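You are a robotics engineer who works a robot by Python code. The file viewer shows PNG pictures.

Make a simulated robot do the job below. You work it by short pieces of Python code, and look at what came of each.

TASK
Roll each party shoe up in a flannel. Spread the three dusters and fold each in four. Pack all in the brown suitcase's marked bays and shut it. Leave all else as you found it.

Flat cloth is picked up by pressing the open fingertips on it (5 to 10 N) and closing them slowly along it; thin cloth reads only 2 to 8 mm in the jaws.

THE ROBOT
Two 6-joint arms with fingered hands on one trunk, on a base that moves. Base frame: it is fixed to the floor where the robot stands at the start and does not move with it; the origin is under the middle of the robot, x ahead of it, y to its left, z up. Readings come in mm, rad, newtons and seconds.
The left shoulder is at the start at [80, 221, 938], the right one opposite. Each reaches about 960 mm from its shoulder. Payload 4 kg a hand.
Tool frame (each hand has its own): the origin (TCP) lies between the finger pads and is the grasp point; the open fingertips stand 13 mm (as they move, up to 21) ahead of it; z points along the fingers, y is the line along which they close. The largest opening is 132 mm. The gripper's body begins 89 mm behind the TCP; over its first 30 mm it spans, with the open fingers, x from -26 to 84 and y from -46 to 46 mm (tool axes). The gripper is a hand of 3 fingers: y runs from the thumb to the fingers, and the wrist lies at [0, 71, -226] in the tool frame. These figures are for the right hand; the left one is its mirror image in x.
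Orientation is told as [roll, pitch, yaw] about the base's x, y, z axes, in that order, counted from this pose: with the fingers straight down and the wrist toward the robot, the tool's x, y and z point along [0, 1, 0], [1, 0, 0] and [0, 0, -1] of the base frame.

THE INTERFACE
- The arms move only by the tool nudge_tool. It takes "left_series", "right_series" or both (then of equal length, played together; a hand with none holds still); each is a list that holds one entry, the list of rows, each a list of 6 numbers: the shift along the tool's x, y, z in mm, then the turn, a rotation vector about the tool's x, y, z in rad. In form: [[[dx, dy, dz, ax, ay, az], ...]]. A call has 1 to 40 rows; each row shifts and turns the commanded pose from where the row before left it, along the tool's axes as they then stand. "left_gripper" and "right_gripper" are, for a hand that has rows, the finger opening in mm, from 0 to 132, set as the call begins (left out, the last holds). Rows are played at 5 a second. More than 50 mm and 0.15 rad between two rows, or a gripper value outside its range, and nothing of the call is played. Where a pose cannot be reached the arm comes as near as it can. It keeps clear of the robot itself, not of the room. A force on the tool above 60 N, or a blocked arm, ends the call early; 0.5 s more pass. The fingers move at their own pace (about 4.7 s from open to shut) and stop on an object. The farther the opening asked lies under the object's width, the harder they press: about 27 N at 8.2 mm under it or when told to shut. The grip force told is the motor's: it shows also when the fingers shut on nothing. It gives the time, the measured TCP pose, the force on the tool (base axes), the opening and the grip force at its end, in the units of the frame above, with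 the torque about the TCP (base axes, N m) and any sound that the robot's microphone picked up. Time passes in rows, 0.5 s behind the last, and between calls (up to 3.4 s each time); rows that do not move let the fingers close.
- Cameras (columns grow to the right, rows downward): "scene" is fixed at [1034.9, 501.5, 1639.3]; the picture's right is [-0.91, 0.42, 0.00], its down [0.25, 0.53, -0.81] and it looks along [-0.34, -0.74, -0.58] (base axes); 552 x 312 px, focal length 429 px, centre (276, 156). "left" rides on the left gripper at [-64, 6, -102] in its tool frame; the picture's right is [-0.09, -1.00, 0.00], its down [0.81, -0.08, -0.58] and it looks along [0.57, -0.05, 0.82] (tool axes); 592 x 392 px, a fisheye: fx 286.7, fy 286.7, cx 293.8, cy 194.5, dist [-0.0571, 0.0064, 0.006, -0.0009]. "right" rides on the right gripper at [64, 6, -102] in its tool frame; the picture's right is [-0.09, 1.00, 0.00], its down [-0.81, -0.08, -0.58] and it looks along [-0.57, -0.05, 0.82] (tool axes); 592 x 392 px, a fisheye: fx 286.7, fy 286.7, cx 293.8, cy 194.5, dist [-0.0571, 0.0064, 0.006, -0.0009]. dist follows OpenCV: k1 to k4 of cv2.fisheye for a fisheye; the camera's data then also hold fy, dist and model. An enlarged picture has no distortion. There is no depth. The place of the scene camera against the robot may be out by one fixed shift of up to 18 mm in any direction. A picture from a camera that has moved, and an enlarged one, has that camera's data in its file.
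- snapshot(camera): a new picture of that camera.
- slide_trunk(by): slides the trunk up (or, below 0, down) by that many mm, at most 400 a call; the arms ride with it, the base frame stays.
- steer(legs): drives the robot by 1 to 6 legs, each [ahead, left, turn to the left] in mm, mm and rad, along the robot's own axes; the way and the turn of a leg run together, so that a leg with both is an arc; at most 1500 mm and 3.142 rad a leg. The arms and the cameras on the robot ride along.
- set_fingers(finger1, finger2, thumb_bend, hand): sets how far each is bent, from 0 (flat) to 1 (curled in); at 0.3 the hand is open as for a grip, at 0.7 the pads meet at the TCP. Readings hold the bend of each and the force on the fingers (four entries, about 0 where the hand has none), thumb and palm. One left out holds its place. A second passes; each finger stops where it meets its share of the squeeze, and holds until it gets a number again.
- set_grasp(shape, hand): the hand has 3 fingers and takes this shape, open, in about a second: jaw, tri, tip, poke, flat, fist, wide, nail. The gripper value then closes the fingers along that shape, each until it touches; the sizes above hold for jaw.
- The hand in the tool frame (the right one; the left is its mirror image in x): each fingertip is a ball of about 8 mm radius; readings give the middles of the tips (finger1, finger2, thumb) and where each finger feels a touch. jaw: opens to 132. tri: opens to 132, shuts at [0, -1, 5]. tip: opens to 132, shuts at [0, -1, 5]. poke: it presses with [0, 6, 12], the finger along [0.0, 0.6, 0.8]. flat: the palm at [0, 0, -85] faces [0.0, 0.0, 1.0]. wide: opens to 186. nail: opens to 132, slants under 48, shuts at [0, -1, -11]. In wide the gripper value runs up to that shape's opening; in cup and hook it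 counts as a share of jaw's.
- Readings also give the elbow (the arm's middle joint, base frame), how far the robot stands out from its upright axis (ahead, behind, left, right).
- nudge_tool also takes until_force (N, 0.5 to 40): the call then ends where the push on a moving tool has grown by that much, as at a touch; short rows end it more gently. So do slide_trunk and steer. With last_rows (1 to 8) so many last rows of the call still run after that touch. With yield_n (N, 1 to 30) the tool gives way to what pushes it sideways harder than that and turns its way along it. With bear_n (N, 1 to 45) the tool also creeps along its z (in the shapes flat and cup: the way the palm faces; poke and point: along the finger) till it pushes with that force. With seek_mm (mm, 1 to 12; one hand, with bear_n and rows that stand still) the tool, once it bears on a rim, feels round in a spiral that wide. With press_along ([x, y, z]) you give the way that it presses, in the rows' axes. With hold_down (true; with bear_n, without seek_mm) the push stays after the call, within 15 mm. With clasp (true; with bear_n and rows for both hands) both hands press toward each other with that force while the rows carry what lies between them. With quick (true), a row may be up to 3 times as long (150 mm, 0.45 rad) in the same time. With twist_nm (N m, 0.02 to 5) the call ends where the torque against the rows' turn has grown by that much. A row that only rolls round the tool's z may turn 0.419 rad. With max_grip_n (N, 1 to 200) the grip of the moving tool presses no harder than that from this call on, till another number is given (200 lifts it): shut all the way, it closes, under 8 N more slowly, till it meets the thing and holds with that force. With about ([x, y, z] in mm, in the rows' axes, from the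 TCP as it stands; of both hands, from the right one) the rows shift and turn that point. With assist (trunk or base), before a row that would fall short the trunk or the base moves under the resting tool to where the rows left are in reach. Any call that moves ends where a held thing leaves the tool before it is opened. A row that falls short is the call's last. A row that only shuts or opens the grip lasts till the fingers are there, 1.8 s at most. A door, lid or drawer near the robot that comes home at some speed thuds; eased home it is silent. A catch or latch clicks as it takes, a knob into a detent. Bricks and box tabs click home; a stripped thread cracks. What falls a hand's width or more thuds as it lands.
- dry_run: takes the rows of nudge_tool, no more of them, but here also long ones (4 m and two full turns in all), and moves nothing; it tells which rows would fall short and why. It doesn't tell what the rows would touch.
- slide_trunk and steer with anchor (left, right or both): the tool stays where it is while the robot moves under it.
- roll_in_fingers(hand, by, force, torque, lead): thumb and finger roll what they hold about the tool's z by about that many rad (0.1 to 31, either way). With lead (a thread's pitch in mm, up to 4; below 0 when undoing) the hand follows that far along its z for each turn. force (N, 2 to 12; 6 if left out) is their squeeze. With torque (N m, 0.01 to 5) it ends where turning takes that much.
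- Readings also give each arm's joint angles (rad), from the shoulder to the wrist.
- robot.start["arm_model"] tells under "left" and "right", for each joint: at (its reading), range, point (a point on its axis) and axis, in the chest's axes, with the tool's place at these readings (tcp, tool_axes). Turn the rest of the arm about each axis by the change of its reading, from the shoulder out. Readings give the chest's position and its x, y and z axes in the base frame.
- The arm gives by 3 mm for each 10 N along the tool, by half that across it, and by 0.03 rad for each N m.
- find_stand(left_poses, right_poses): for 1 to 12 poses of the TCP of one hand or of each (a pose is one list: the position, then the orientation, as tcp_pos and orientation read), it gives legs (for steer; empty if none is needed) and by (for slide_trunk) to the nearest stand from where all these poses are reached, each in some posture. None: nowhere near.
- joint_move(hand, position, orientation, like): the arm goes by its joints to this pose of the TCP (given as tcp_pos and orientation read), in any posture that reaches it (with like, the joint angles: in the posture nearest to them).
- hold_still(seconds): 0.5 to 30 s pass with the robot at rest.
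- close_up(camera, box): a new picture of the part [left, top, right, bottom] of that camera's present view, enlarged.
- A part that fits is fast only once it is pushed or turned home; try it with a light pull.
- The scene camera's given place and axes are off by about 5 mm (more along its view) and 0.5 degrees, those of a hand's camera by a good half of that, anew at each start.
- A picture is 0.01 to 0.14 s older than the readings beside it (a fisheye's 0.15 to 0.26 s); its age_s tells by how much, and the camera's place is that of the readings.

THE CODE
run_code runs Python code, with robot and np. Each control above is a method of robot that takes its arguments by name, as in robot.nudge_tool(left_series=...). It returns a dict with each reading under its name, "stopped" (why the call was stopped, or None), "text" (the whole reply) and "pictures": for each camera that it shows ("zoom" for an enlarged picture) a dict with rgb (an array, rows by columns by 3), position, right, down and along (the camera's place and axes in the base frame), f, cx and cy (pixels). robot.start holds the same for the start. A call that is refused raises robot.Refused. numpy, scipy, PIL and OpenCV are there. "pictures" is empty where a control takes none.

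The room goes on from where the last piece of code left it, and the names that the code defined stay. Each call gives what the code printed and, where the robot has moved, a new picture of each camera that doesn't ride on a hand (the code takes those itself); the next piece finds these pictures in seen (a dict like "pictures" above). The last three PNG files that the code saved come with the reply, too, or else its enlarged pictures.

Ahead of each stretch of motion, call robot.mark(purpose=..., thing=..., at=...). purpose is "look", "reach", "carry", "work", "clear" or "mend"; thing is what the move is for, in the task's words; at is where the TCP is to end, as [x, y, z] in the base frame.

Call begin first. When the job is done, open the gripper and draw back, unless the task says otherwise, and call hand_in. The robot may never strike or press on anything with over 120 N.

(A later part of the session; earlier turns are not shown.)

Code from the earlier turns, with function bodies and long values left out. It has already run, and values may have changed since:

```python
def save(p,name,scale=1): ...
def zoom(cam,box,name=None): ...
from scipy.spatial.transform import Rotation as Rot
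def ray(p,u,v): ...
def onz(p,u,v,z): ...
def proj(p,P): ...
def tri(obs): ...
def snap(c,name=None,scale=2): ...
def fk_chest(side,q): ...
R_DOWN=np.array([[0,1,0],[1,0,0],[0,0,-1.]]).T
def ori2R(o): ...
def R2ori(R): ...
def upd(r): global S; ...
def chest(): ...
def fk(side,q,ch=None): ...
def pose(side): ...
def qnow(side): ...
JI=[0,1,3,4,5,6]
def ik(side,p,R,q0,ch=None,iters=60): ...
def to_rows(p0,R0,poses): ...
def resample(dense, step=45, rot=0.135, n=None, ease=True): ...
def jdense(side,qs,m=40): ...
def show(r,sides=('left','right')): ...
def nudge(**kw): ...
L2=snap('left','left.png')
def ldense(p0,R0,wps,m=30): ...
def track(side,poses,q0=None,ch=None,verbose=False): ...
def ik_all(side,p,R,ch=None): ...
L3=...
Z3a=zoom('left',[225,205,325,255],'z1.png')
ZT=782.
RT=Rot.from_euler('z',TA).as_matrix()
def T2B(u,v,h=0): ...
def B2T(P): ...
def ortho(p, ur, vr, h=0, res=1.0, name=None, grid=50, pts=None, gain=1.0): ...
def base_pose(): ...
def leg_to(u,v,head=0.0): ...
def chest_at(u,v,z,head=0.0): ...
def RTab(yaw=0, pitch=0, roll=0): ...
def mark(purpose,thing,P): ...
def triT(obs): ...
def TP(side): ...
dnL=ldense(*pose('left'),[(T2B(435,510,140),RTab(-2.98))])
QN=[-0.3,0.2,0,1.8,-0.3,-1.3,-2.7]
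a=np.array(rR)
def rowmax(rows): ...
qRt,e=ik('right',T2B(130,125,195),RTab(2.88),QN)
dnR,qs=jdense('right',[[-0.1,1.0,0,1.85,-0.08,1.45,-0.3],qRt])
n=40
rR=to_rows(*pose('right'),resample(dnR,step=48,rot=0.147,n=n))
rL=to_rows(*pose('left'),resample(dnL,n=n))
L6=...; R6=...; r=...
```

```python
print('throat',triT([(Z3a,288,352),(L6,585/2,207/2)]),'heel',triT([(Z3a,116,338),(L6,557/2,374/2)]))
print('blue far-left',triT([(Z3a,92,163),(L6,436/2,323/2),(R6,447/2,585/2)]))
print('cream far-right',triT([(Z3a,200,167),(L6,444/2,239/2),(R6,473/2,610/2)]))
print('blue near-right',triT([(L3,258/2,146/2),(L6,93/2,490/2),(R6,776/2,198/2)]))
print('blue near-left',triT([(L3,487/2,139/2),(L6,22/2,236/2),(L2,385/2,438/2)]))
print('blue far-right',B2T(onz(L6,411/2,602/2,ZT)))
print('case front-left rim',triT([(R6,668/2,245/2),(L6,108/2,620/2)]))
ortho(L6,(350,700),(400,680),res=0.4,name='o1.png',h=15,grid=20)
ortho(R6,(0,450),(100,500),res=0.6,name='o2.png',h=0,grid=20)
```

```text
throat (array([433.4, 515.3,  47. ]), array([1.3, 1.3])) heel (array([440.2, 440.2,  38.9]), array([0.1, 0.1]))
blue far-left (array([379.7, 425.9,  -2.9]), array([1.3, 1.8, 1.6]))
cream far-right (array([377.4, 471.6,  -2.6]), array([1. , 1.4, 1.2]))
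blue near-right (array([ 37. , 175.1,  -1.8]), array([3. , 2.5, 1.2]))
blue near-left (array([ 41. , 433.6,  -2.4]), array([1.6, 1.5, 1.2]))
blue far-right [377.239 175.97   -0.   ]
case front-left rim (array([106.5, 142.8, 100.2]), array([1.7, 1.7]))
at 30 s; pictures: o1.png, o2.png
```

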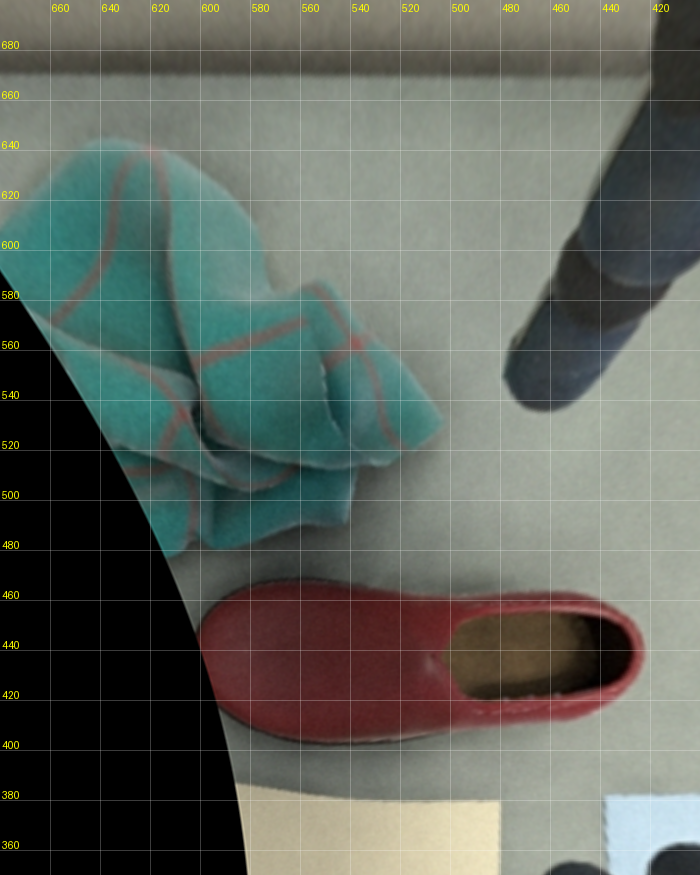

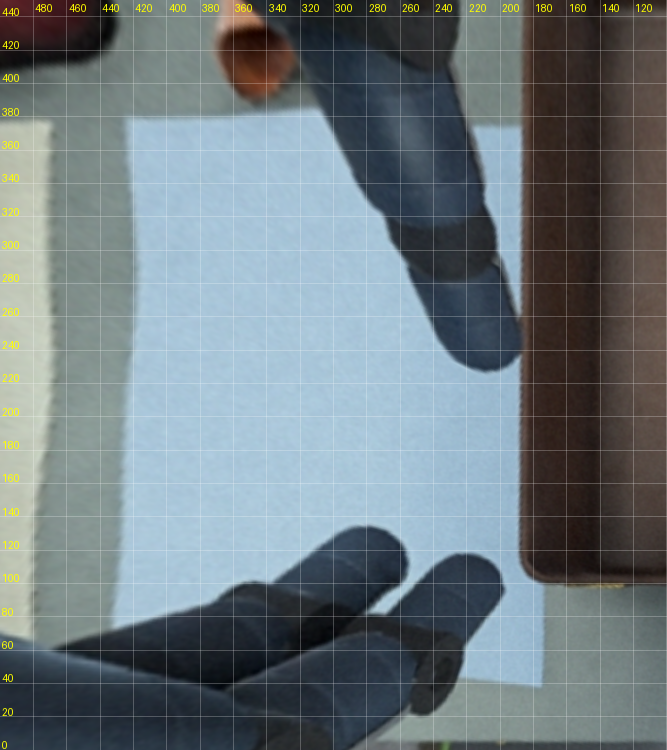

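```python
ZT=780.
def slerp(A,B,f): return A@Rot.from_rotvec(Rot.from_matrix(A.T@B).as_rotvec()*f).as_matrix()
def bdense(p0,R0,wps,blend=30,m=16):
    W=[(np.array(p0,float),R0)]+[(np.array(p,float),R) for p,R in wps]
    def lerp(a,b,f): return (a[0]+(b[0]-a[0])*f, slerp(a[1],b[1],f))
    out=[W[0]]; cur=W[0]
    for i in range(1,len(W)):
        if i<len(W)-1 and blend>0:
            l0=max(np.linalg.norm(W[i][0]-W[i-1][0]),1e-6); l1=max(np.linalg.norm(W[i+1][0]-W[i][0]),1e-6)
            a=lerp(W[i],W[i-1],min(blend/l0,0.5)); b=lerp(W[i],W[i+1],min(blend/l1,0.5))
            for f in np.linspace(0,1,m+1)[1:]: out.append(lerp(cur,a,f))
            for f in np.linspace(0,1,9)[1:]: out.append(lerp(lerp(a,W[i],f),lerp(W[i],b,f),f))
            cur=b
        else:
            for f in np.linspace(0,1,m+1)[1:]: out.append(lerp(cur,W[i],f))
            cur=W[i]
    return out
def play(poses,lg=None,rg=None,hold=0,dry=True,quiet=False,force=False,**kw):
    # poses: {side: list of (p,R)}, equal lengths
    args={}
    for s,P in poses.items():
        rows=to_rows(*pose(s),P)+[[0.]*6]*hold
        qs,w=track(s,P)
        if w>3: print('own IK: %s short by %.0f'%(s,w))
        args[s+'_series']=[rows]
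    if dry:
        t=robot.dry_run(**args)['text']
        if 'every row is in reach' not in t:
            print(t)
            if not force: raise RuntimeError('not in reach')
    if lg is not None: args['left_gripper']=lg
    if rg is not None: args['right_gripper']=rg
    r=nudge(**args,**kw)
    if not quiet: rep(r,list(poses))
    return r
def rep(r,sides=('left','right')):
    print('t',r.get('clock'),'stopped:',r.get('stopped'))
    for s in sides:
        R=ori2R(r[s+'_orientation']); e=Rot.from_matrix(RT.T@R@R_DOWN.T).as_euler('zyx')
        print(' ',s,'T',B2T(r[s+'_tcp_pos']).round(1),'yaw,pitch,roll',e.round(2),'F_T',(np.array(r[s+'_force'])@RT).round(1),'w',r[s+'_width'],'gf',r[s+'_grasp_force'],'ff',r[s+'_finger forces'][:5],'q',np.array(r[s+'_joint angles'])[JI].round(2))
    for line in r['text'].split('\n'):
        k=line.split(':')[0]
        if k not in robot.start and 'joints allow' not in k and not line.startswith('at '): print('  >',line)
def plan(left=None,right=None,step=40,rot=0.13,blend=30,n=None):
    dn={s:bdense(*pose(s),w,blend) for s,w in (('left',left),('right',right)) if w}
    N=max(len(resample(d,step,rot)) for d in dn.values())
    if n: N=max(N,n)
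    return {s:resample(d,step,rot,n=N) for s,d in dn.items()}
def move(left=None,right=None,step=40,rot=0.13,blend=30,n=None,**kw):
    return play(plan(left,right,step,rot,blend,n),**kw)
def W(u,v,h,yaw,pitch=0,roll=0): return (T2B(u,v,h),RTab(yaw,pitch,roll))
def grip(lg=None,rg=None,n=1,**kw):
    a={}
    if lg is not None: a.update(left_series=[[[0.]*6]*n],left_gripper=lg)
    if rg is not None: a.update(right_series=[[[0.]*6]*n],right_gripper=rg)
    r=nudge(**a,**kw); rep(r,[s for s,g in (('left',lg),('right',rg)) if g is not None]); return r
mark('reach','first party shoe',T2B(435,511,22))
r=move(left=[W(435,511,22,-3.04)],step=30,lg=80)
L7=snap('left','left.png')
```

```text
t 31.2 stopped: None
  left T [435.7 511.3  21.7] yaw,pitch,roll [-3.03 -0.    0.  ] F_T [ 0.9 -1.  -0.1] w 78.7 gf 0.1 ff [0.0, 0.0, 0.1, 0.0, 0.0] q [-0.03  0.61  0.97 -0.11 -0.88 -2.97]
at 31 s; pictures: scene, left.png
```

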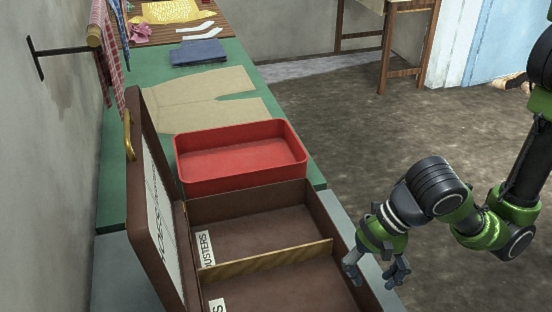

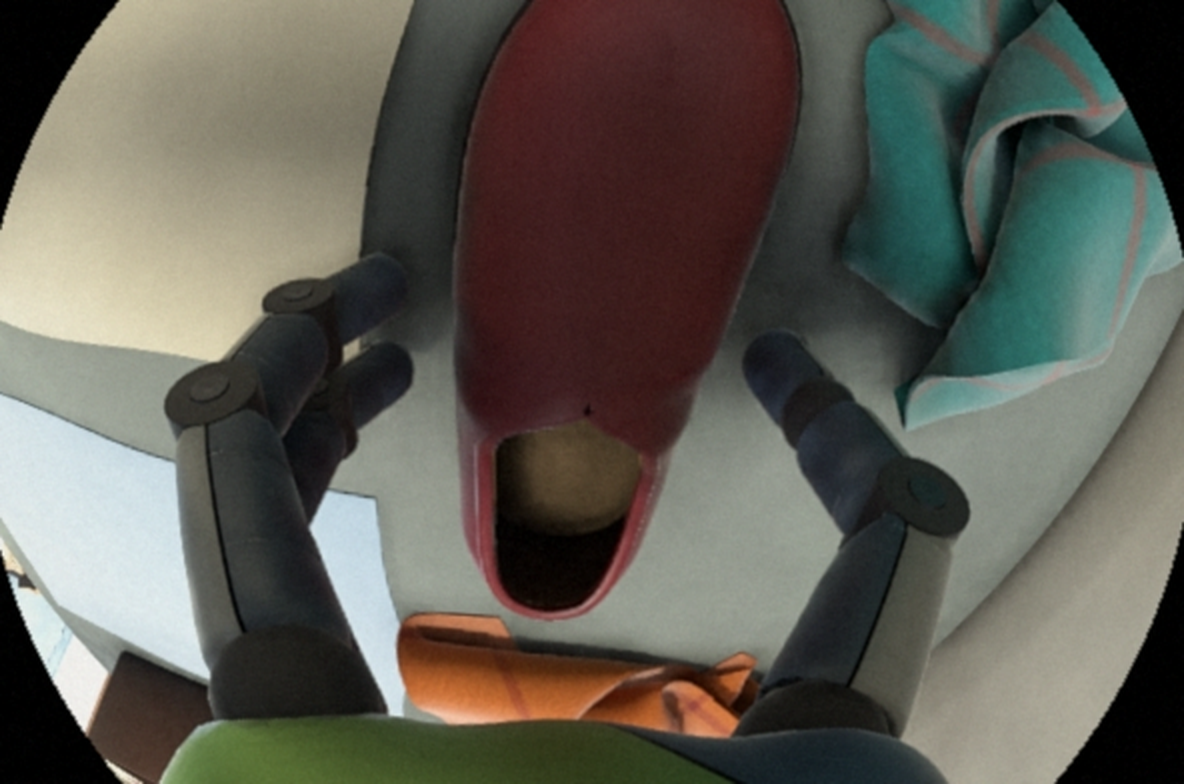

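```python
r=grip(lg=35,n=4,max_grip_n=10)
print(r['left_fingertips'])
mark('carry','first party shoe',T2B(195,296,24))
if r['left_width']>42:
    r=move(left=[W(433,509,75,-3.02),W(300,380,95,-3.04),W(195,296,60,-3.04)],step=35,blend=40)
L8=snap('left','left.png');R8=snap('right','right.png')
```

```text
t 32.7 stopped: None
  left T [435.7 511.2  21.3] yaw,pitch,roll [-3.03 -0.    0.  ] F_T [ 0.7 -1.1 -0.2] w 50.8 gf 10.3 ff [3.7, 4.3, 0.0, 0.0, 7.5] q [-0.03  0.61  0.97 -0.11 -0.88 -2.97]
  > left_mean force: [0.45, -1.19, -0.07]
  > left_touch: [[-12.6, 27.1, 4.5], [11.7, 27.6, 4.9], [-2.4, -27.3, 4.7]]
  > right_mean force: [0.35, 0.09, -0.09]
[[-12.0, 33.1, 4.3], [11.5, 33.2, 6.1], [-0.2, -33.6, 4.0]]
t 35.6 stopped: None
  left T [193.5 297.4  61.3] yaw,pitch,roll [-3.04  0.   -0.  ] F_T [ 0.6 -1.1 -1.4] w 49.6 gf 9.9 ff [3.8, 4.2, 0.0, 0.0, 7.4] q [-0.58  0.12  1.82 -0.43 -1.37 -2.49]
  > left_touch: [[-12.2, 27.3, 5.0], [12.0, 27.1, 5.4], [-2.2, -25.8, 3.5]]
at 36 s; pictures: scene, left.png, right.png
```

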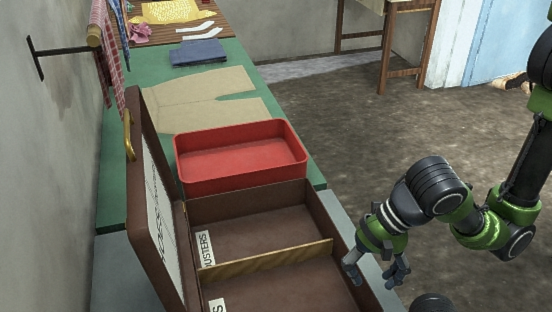

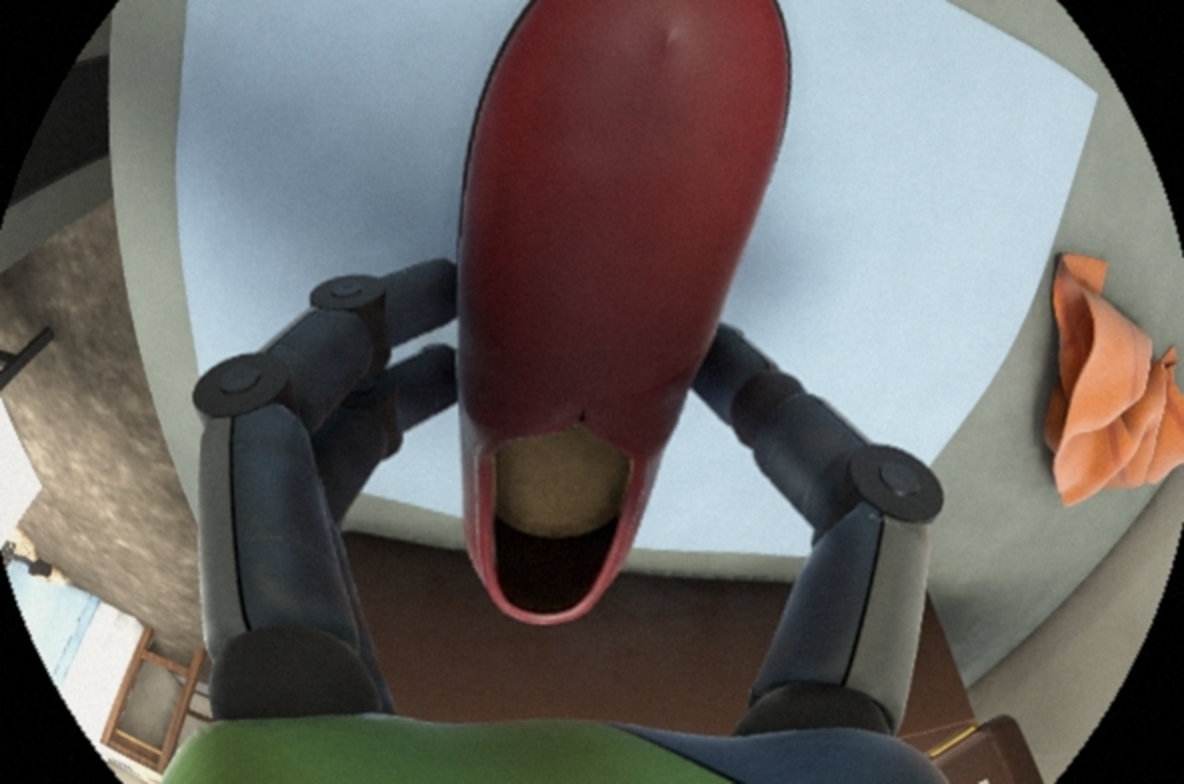

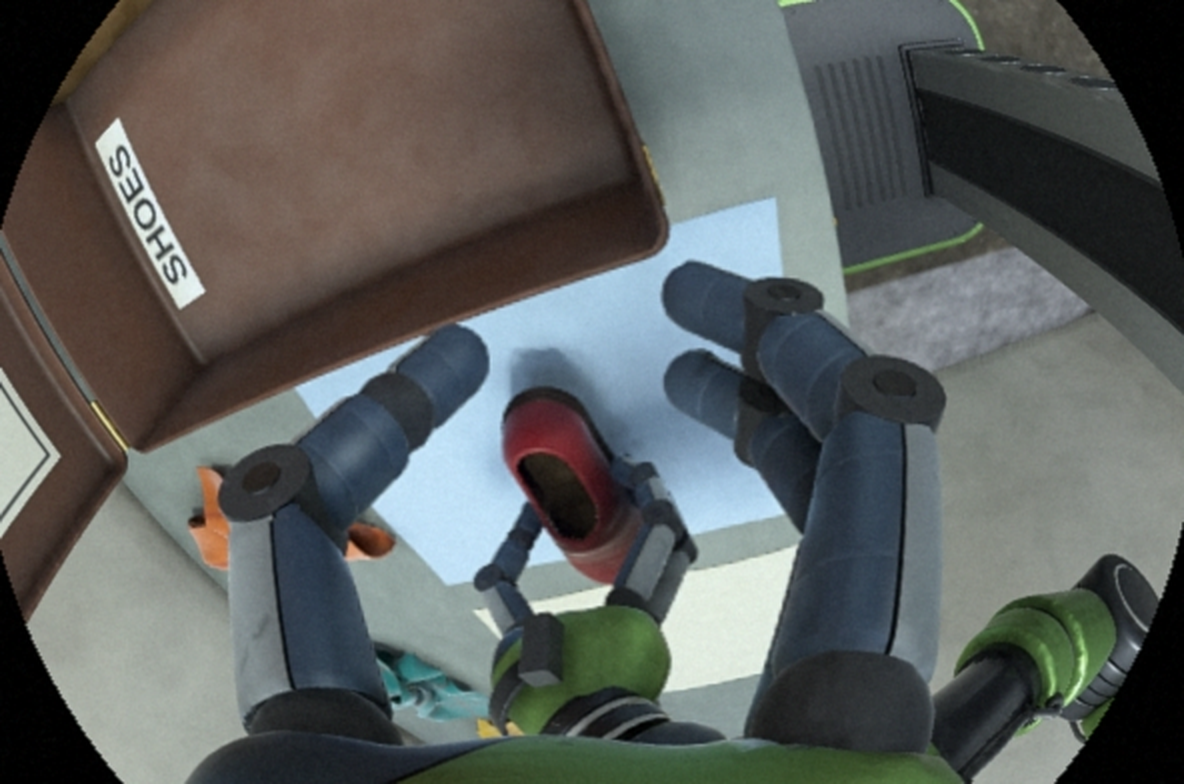

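```python
mark('carry','first party shoe',T2B(195,294,23))
r=move(left=[W(195,294,23.5,-3.04)],step=14)
mark('clear','first party shoe',T2B(195,294,23))
r=grip(lg=76,n=2)
mark('reach','blue flannel, near edge',T2B(69,365,30))
r=move(left=[W(195,296,80,-3.06),W(90,365,90,-np.pi),W(70,368,55,-np.pi)],right=[W(110,150,175,2.95),W(72,232,130,np.pi),W(70,232,55,np.pi)],step=30,blend=35)
L9=snap('left','left.png');R9=snap('right','right.png')
```

```text
t 36.8 stopped: None
  left T [195.2 293.6  23.5] yaw,pitch,roll [-3.04  0.   -0.  ] F_T [ 0.3 -1.  -2.1] w 49.6 gf 9.9 ff [3.8, 4.3, 0.0, 0.0, 7.5] q [-0.59  0.11  1.72 -0.44 -1.28 -2.44]
  > left_touch: [[-12.6, 26.8, 4.5], [12.2, 26.8, 4.1], [-2.6, -26.6, 4.1]]
t 38.4 stopped: None
  left T [195.  293.7  24. ] yaw,pitch,roll [-3.04  0.   -0.  ] F_T [ 0.4 -1.1 -0.9] w 73.8 gf 0.1 ff [0.0, 0.0, 0.0, 0.1, 0.1] q [-0.59  0.11  1.72 -0.44 -1.28 -2.44]
  > left_mean force: [0.19, -1.08, -1.28]
  > right_mean force: [0.4, 0.12, -0.09]
t 40.6 stopped: None
  left T [ 70.1 368.4  54.1] yaw,pitch,roll [ 3.14 -0.    0.  ] F_T [ 0.9 -1.1 -1.2] w 73.8 gf 0.2 ff [0.0, 0.1, 0.1, 0.0, 0.0] q [-0.6  -0.28  2.19 -0.38 -1.32 -2.57]
  right T [ 68.8 232.1  55. ] yaw,pitch,roll [3.14 0.   0.  ] F_T [-0.1  0.2  0.3] w 39.1 gf 0.0 ff [0.0, 0.1, 0.0, 0.0, 0.0] q [-0.61 -0.27  2.19 -0.38 -1.34 -2.56]
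at 41 s; pictures: scene, left.png, right.png
```

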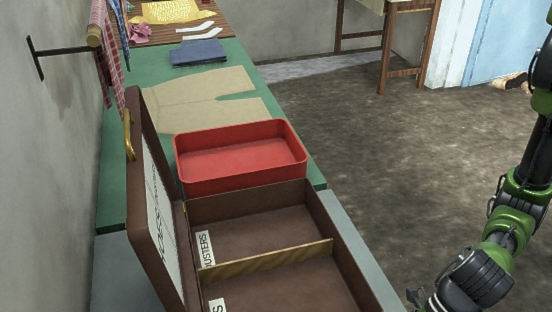

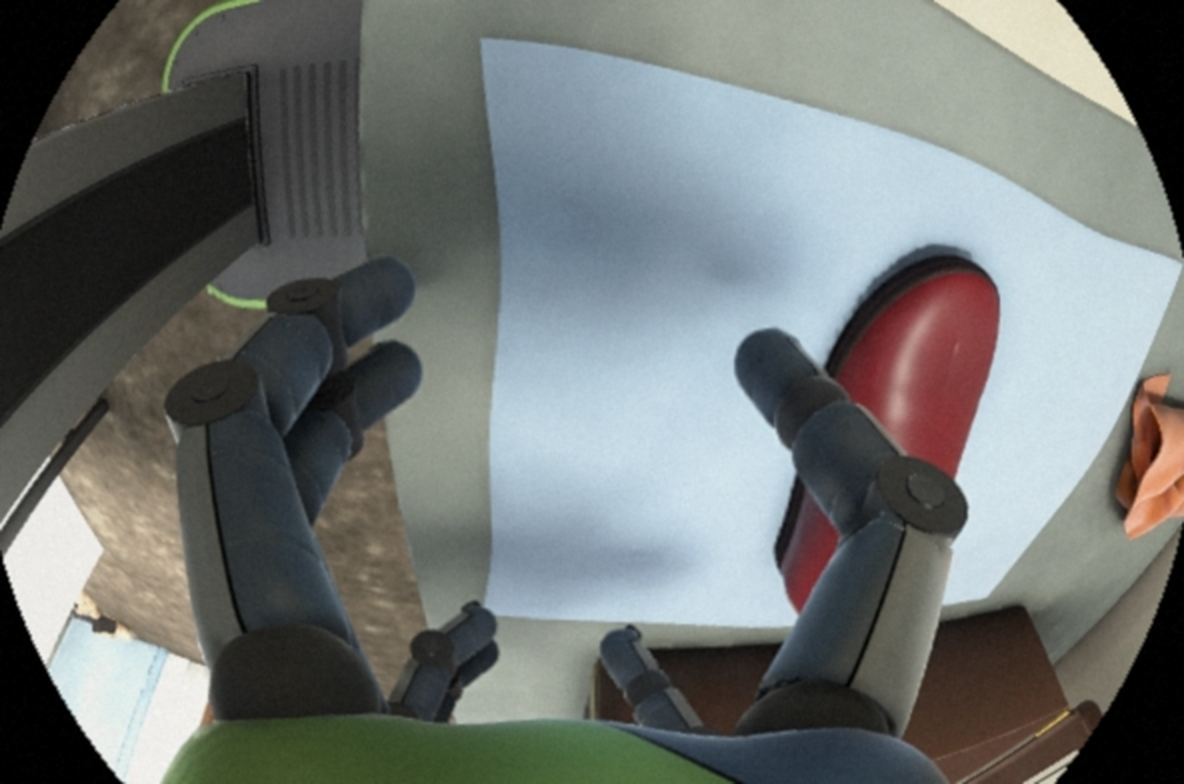

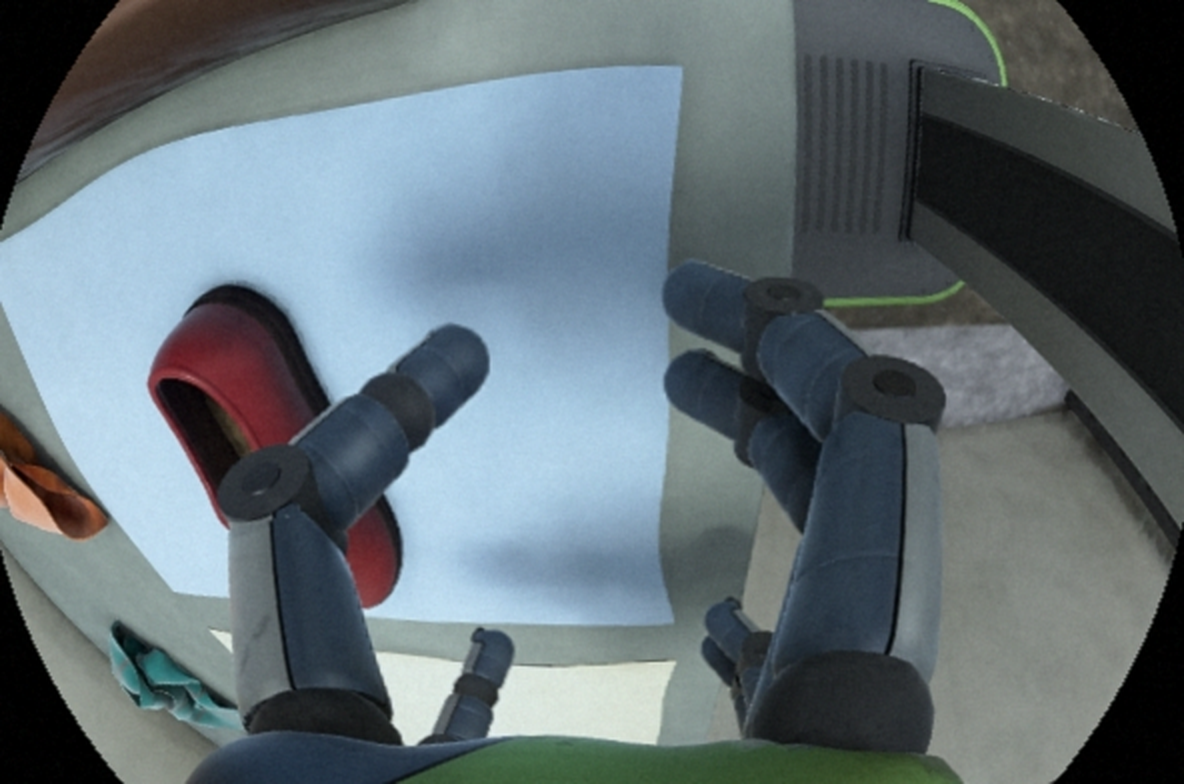

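```python
def pT(p,u,v,h=0,s=2): return B2T(onz(p,u/s,v/s,ZT+h)).round(1)
print([pT(L9,*x,1) for x in [(481,39),(497,200),(499,300),(491,420),(492,550),(485,612)]])
print([pT(R9,*x,1) for x in [(682,67),(670,220),(668,345),(662,480),(661,570),(673,624)]])
print(triT([(L9,481/2,39/2),(R9,673/2,624/2)]),triT([(L9,485/2,612/2),(R9,682/2,67/2)]))
print('toe',pT(L9,945,247,8),'heel',pT(R9,232,285,3))
```

```text
[array([ 37. , 433.3,   1. ]), array([ 43.7, 386.5,   1. ]), array([ 45. , 354.7,   1. ]), array([ 42.4, 308.1,   1. ]), array([ 40.9, 235.6,   1. ]), array([ 35.3, 182.8,   1. ])]
[array([ 37.2, 176. ,   1. ]), array([ 42.9, 220.9,   1. ]), array([ 44.7, 262.9,   1. ]), array([ 47.5, 322.8,   1. ]), array([ 48. , 381.5,   1. ]), array([ 41.4, 432.5,   1. ])]
(array([ 39.2, 433.2,   1. ]), array([2.1, 2.1])) (array([ 35.5, 176.2,  -3.3]), array([1., 1.]))
toe [183.5 394.1   8. ] heel [188.7 220.9   3. ]
at 41 s; pictures: none, as the robot has not moved
```

```python
mark('reach','blue flannel, near edge',T2B(70,368,14))
r=move(left=[W(70,368,18,-np.pi)],right=[W(69,232,18,np.pi)],step=10,n=7,lg=30,rg=30)
mark('work','blue flannel, near edge',T2B(70,368,13))
r=grip(lg=30,rg=30,n=6,bear_n=7)
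print(r['left_fingertips'],r['right_fingertips'])
L10=snap('left','left.png');R10=snap('right','right.png')
```

```text
t 42.5 stopped: None
  left T [ 70.6 367.6  18.1] yaw,pitch,roll [ 3.14  0.   -0.  ] F_T [ 0.3 -1.2 -0.7] w 28.6 gf 0.1 ff [0.1, 0.1, 0.0, 0.0, 0.0] q [-0.59 -0.29  2.1  -0.38 -1.22 -2.53]
  right T [ 69.2 232.5  18.1] yaw,pitch,roll [ 3.14 -0.   -0.  ] F_T [ 0.2  0.2 -0.4] w 30.6 gf 0.0 ff [0.0, 0.1, 0.1, 0.1, 0.0] q [-0.61 -0.29  2.1  -0.4  -1.23 -2.51]
t 44.2 stopped: None
  left T [ 69.9 367.5  14.7] yaw,pitch,roll [ 3.14 -0.   -0.01] F_T [ 0.4 -0.8  8.2] w 30.8 gf 0.1 ff [0.1, 0.0, 0.0, 0.0, 0.0] q [-0.59 -0.3   2.09 -0.39 -1.21 -2.52]
  right T [ 69.9 232.7  15. ] yaw,pitch,roll [ 3.14 -0.    0.  ] F_T [-0.3 -0.9  6.9] w 28.4 gf 0.0 ff [0.1, 0.0, 0.1, 0.1, 0.1] q [-0.61 -0.29  2.09 -0.4  -1.22 -2.51]
  > left_mean force: [0.16, -0.95, 5.67]
  > right_mean force: [-0.45, 0.09, 5.8]
[[-12.6, 22.6, 5.4], [12.7, 22.6, 4.8], [0.8, -23.6, 3.9]] [[12.1, 22.3, 4.5], [-11.7, 22.5, 5.0], [-0.4, -23.4, 3.8]]
at 44 s; pictures: scene, left.png, right.png
```

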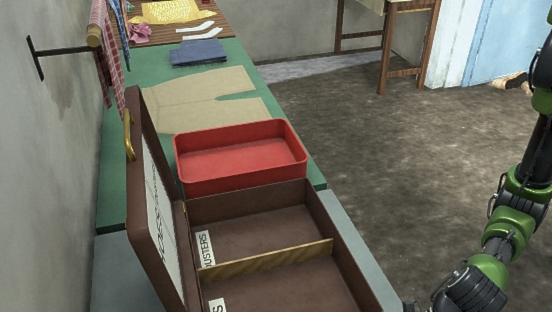

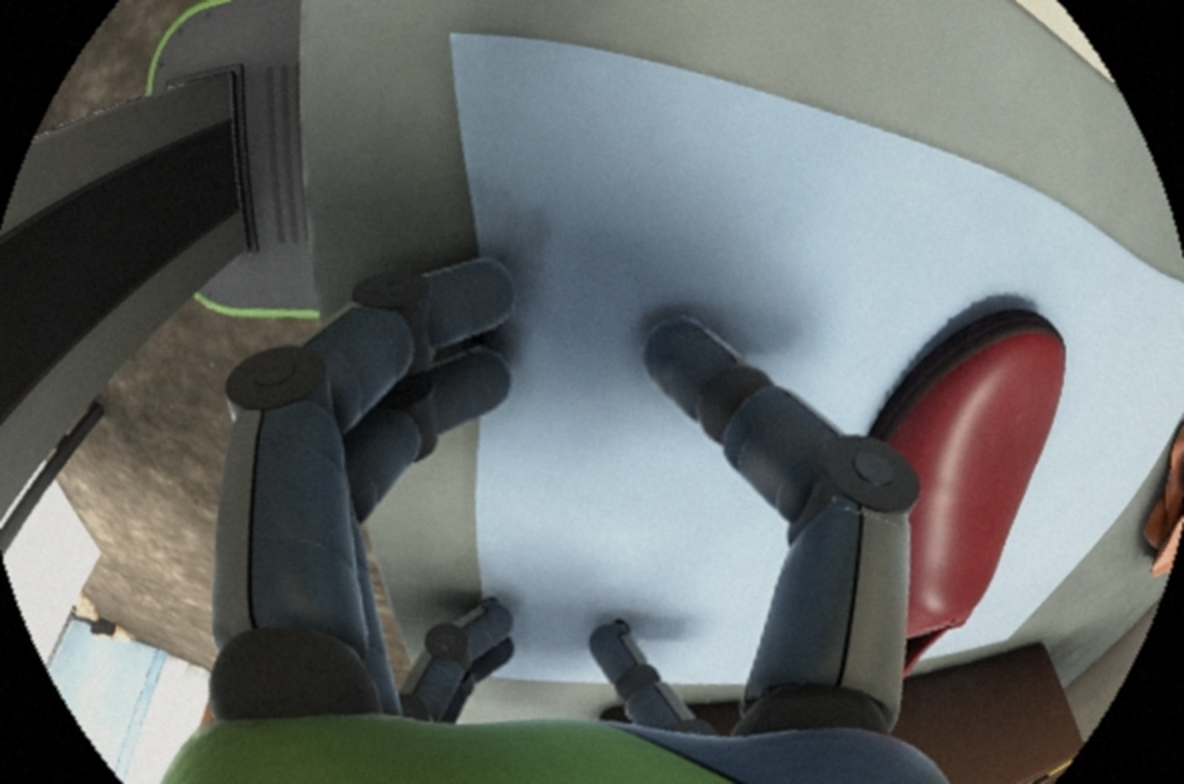

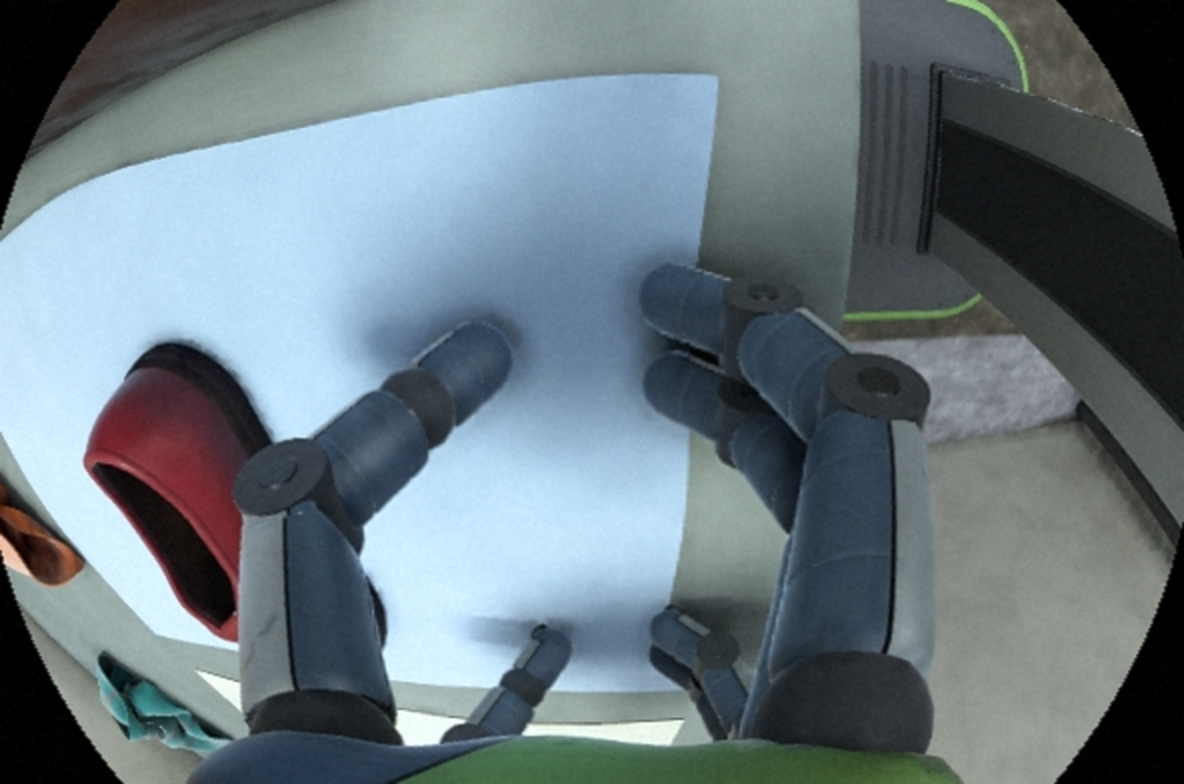

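```python
r=grip(lg=0,rg=0,n=8,bear_n=7,max_grip_n=200)
print(r['left_fingertips'],r['right_fingertips'])
L10=snap('left','left.png');R10=snap('right','right.png')
```

```text
t 48.0 stopped: None
  left T [ 69.9 367.2  12.5] yaw,pitch,roll [ 3.14 -0.   -0.01] F_T [-0.9 -1.5  7. ] w 0.0 gf 27.3 ff [0.0, 0.0, 0.0, 0.0, 0.0] q [-0.59 -0.3   2.09 -0.39 -1.2  -2.52]
  right T [ 69.9 233.5  14.4] yaw,pitch,roll [-3.14 -0.01  0.  ] F_T [0.7 0.9 7.3] w 0.0 gf 27.0 ff [0.1, 0.1, 0.0, 0.1, 0.0] q [-0.61 -0.29  2.09 -0.41 -1.22 -2.5 ]
  > left_mean force: [-0.85, -2.02, 5.25]
  > right_mean force: [0.67, 1.35, 6.09]
[[-12.4, -1.0, 2.0], [11.9, -2.8, 2.9], [-0.4, -3.6, 0.7]] [[11.4, 4.4, 5.7], [-12.2, 4.8, 4.0], [-0.3, -7.0, 2.7]]
at 48 s; pictures: scene, left.png, right.png
```

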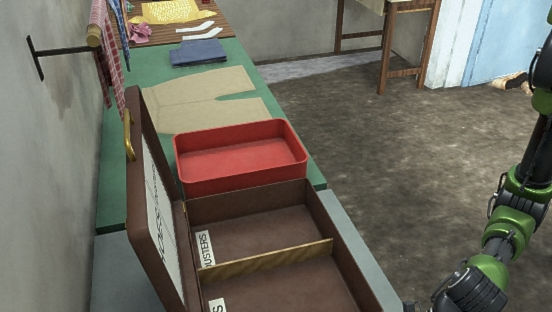

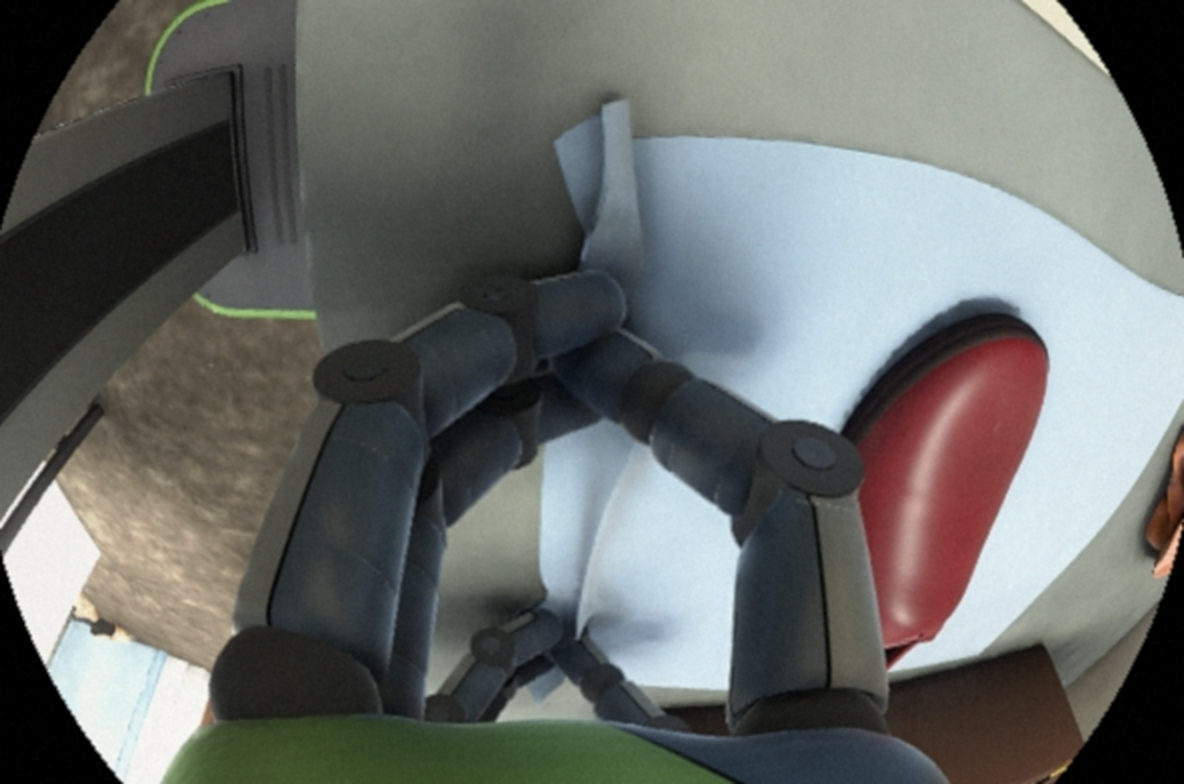

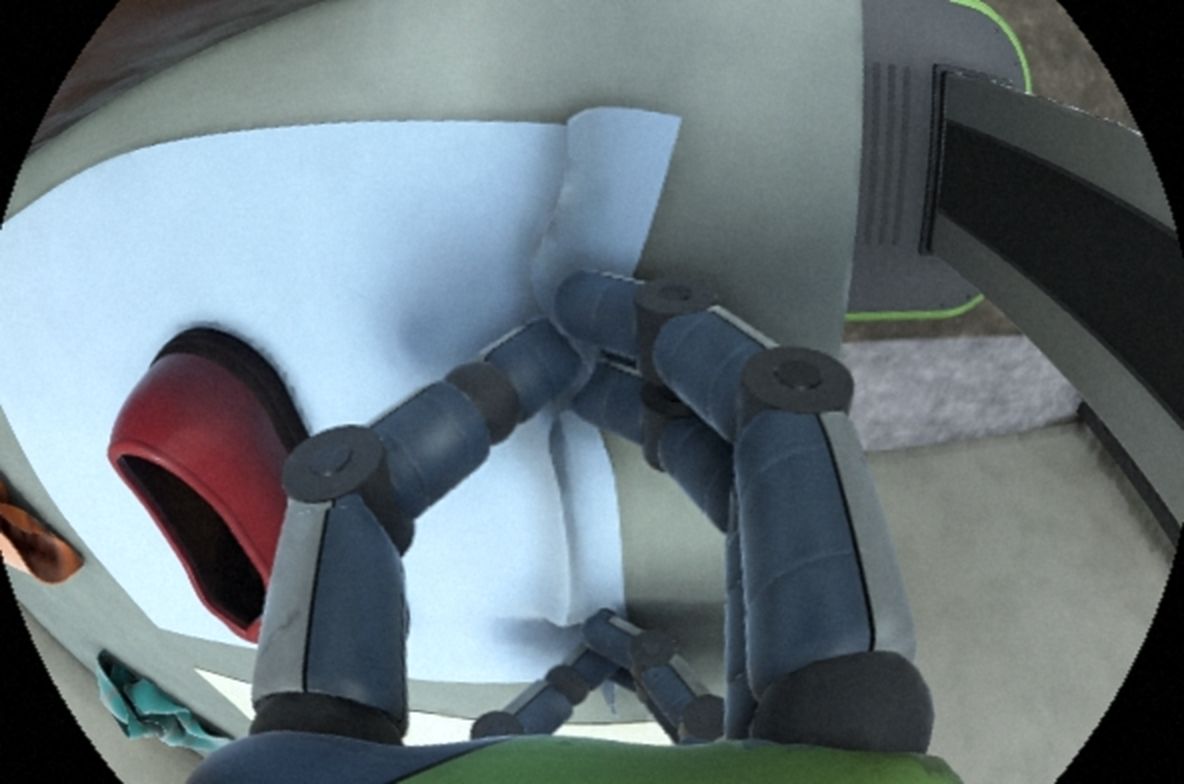

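```python
print('toe',pT(L10,1000,317,8),'side',pT(L10,848,415,3),'heel',pT(R10,205,328,3),'side',pT(R10,303,420,3))
mark('work','blue flannel over the shoe',T2B(120,368,75))
r=move(left=[W(78,368,42,-np.pi),W(112,368,72,-np.pi)],right=[W(78,232,42,np.pi),W(112,232,72,np.pi)],step=14)
print(r['left_fingertips'],r['right_fingertips'])
L10=snap('left','left.png');R10=snap('right','right.png')
```

```text
toe [177.1 389.1   8. ] side [142.4 350.7   3. ] heel [173.3 219.2   3. ] side [151.7 252.5   3. ]
t 50.8 stopped: None
  left T [113.2 369.1  67.5] yaw,pitch,roll [-3.14  0.01  0.  ] F_T [ 0.3 -1.3 -1.1] w 0.2 gf 3.2 ff [0.0, 0.1, 0.1, 0.0, 0.0] q [-0.52 -0.16  2.13 -0.33 -1.36 -2.66]
  right T [112.3 230.9  68.6] yaw,pitch,roll [ 3.14  0.   -0.01] F_T [-0.9  0.5 -0.2] w 0.0 gf 26.8 ff [0.1, 0.1, 0.0, 0.0, 0.0] q [-0.53 -0.16  2.14 -0.34 -1.37 -2.65]
[[-11.6, 1.9, 4.5], [12.2, 1.6, 3.9], [-0.5, -5.0, 0.9]] [[11.4, 4.4, 5.7], [-11.9, 3.7, 4.8], [-0.3, -7.0, 2.7]]
at 51 s; pictures: scene, left.png, right.png
```

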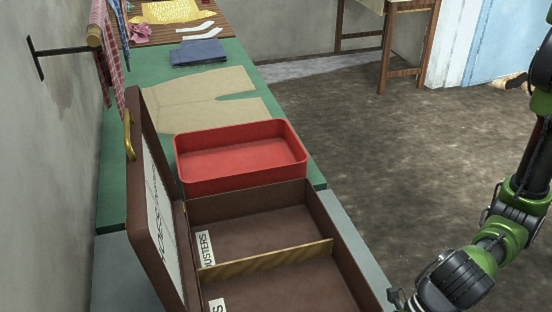

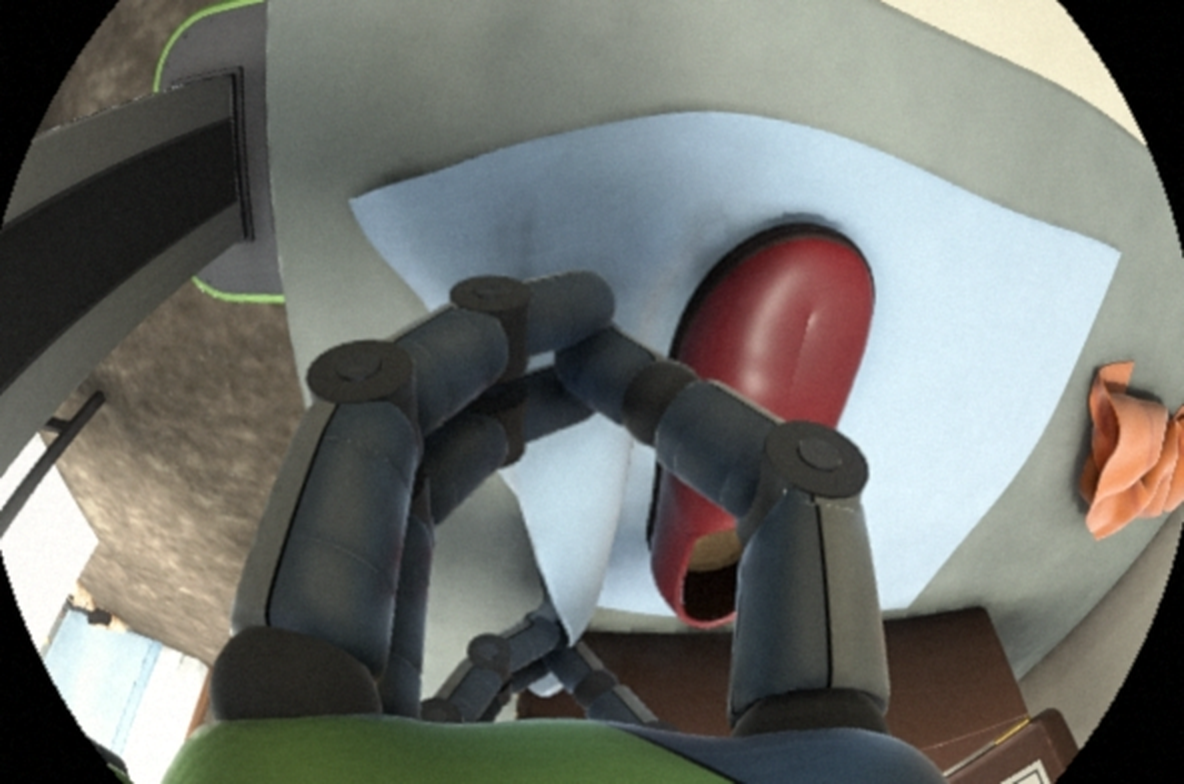

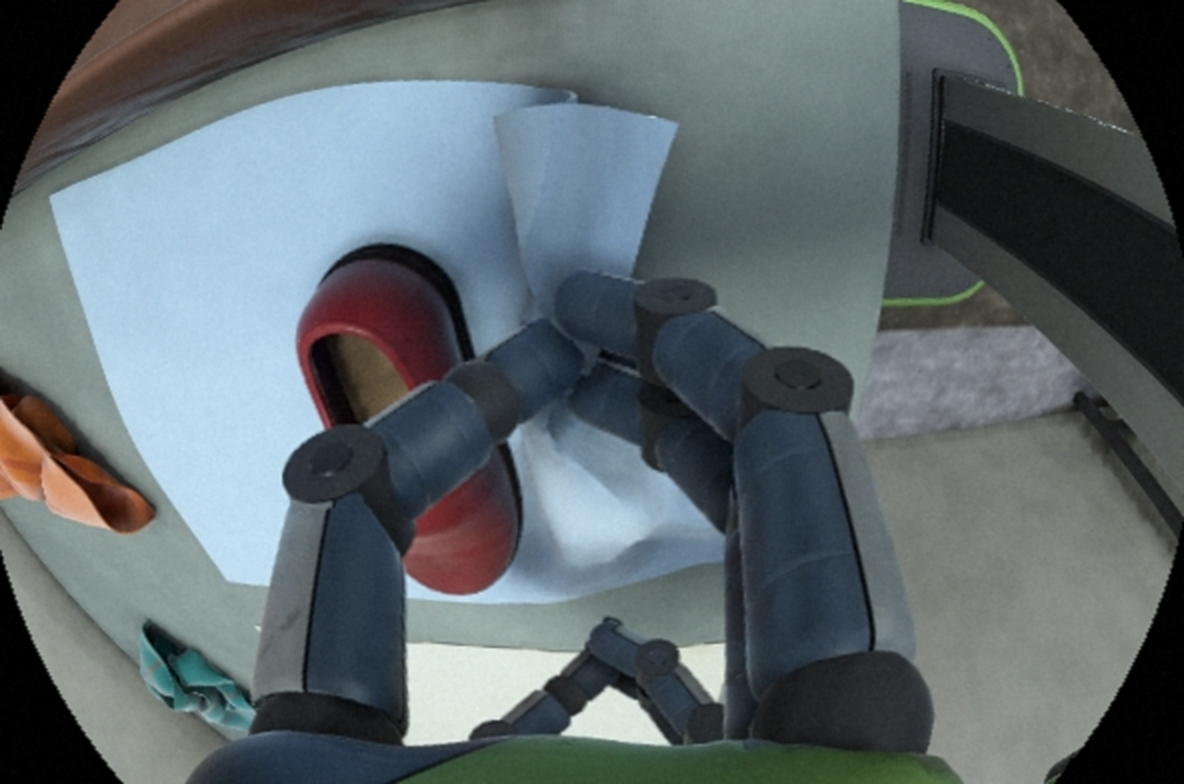

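```python
mark('mend','blue flannel, near edge',T2B(85,385,14))
r=upd(robot.set_grasp(shape='tri',hand='left')); rep(r,['left']); print(r['left_fingertips'])
L11=snap('left','left.png')
ortho(L11,(0,420),(150,480),res=0.5,name='o1.png',h=2,grid=20)
```

```text
t 51.7 stopped: None
  left T [113.2 369.1  67.5] yaw,pitch,roll [-3.14  0.01  0.  ] F_T [ 0.3 -1.4 -1.2] w 131.9 gf 0.1 ff [0.0, 0.0, 0.0, 0.0, 0.0] q [-0.52 -0.16  2.13 -0.33 -1.36 -2.66]
[[-11.8, 67.8, 9.3], [11.4, 66.7, 8.0], [0.4, -71.5, 5.6]]
at 52 s; pictures: scene, left.png, o1.png
```

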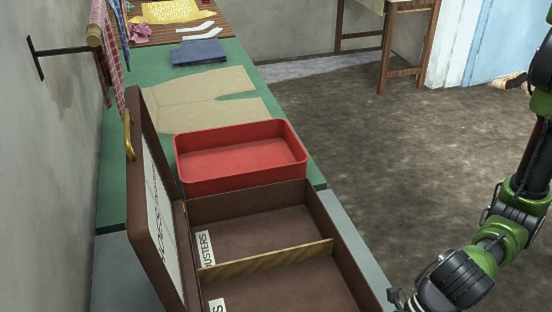

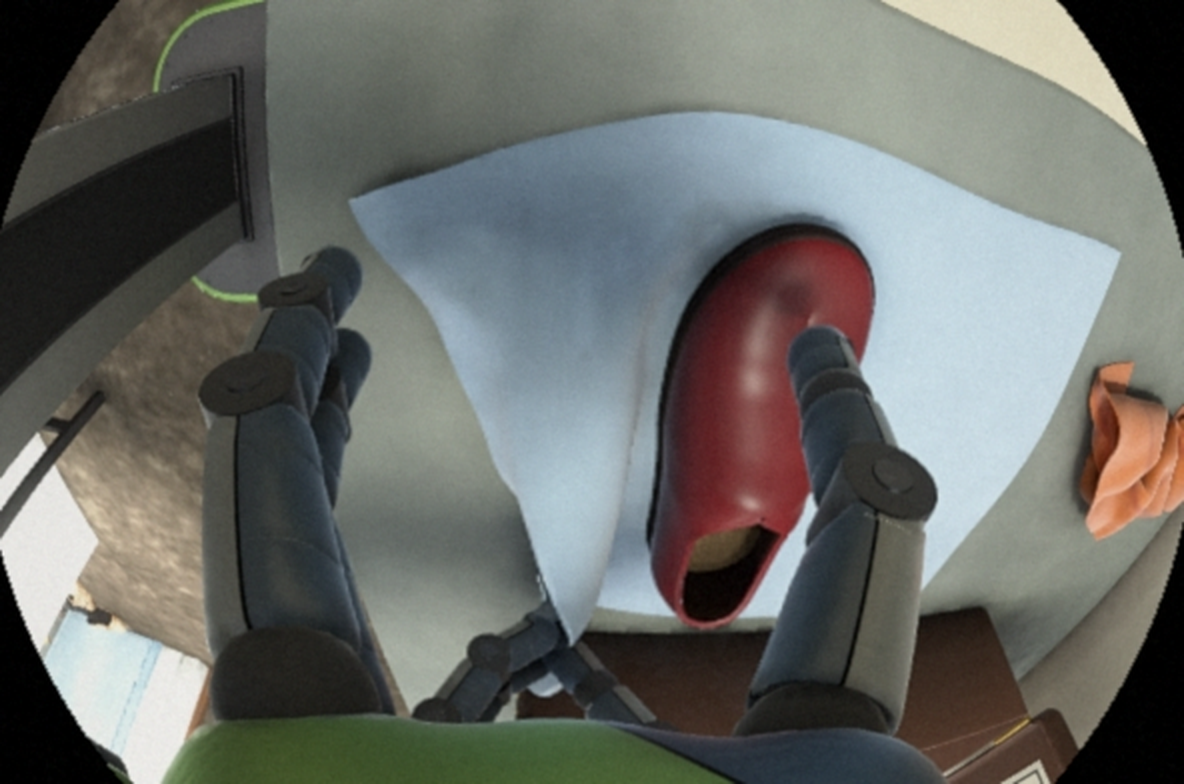

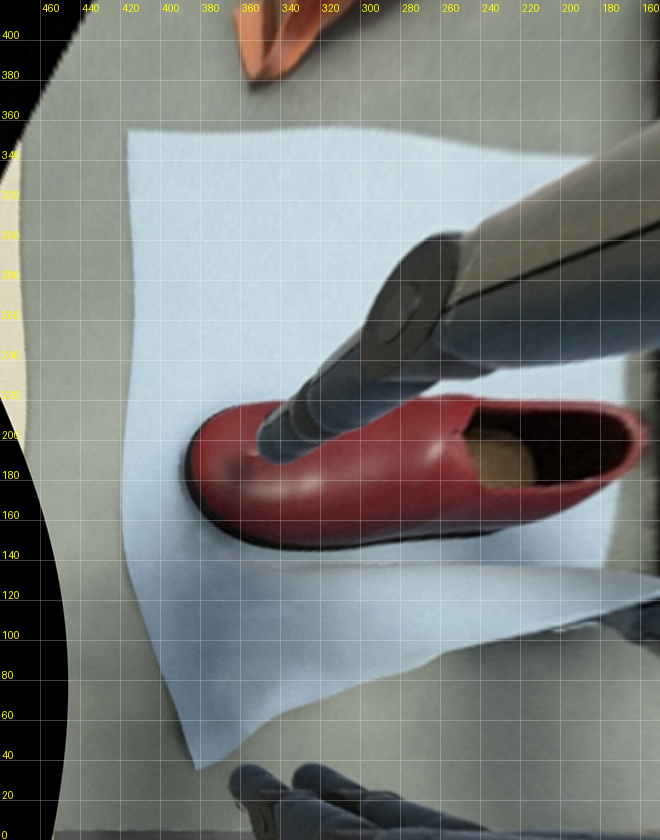

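```python
r=move(left=[W(85,366,66,-np.pi),W(68,362,45,-np.pi)],right=[W(85,234,45,np.pi),W(70,236,22,np.pi)],step=14,lg=32,n=17)
print(r['left_fingertips'])
L11=snap('left','left.png');R11=snap('right','right.png')
ortho(L11,(0,250),(200,480),res=0.4,name='o1.png',h=2,grid=20)
```

```text
t 55.5 stopped: None
  left T [ 68.3 361.6  45.6] yaw,pitch,roll [-3.14 -0.   -0.  ] F_T [ 0.8 -1.  -0.5] w 32.0 gf 0.1 ff [0.0, 0.1, 0.1, 0.0, 0.0] q [-0.62 -0.28  2.17 -0.39 -1.31 -2.53]
  right T [ 69.6 236.5  22.5] yaw,pitch,roll [ 3.14 -0.    0.  ] F_T [0.4 0.3 0.1] w 0.0 gf 27.2 ff [0.0, 0.1, 0.0, 0.1, 0.0] q [-0.62 -0.28  2.1  -0.41 -1.25 -2.5 ]
[[-11.7, 23.5, 5.6], [11.5, 23.5, 5.1], [-0.2, -24.8, 3.8]]
at 56 s; pictures: scene, left.png, right.png, o1.png
```

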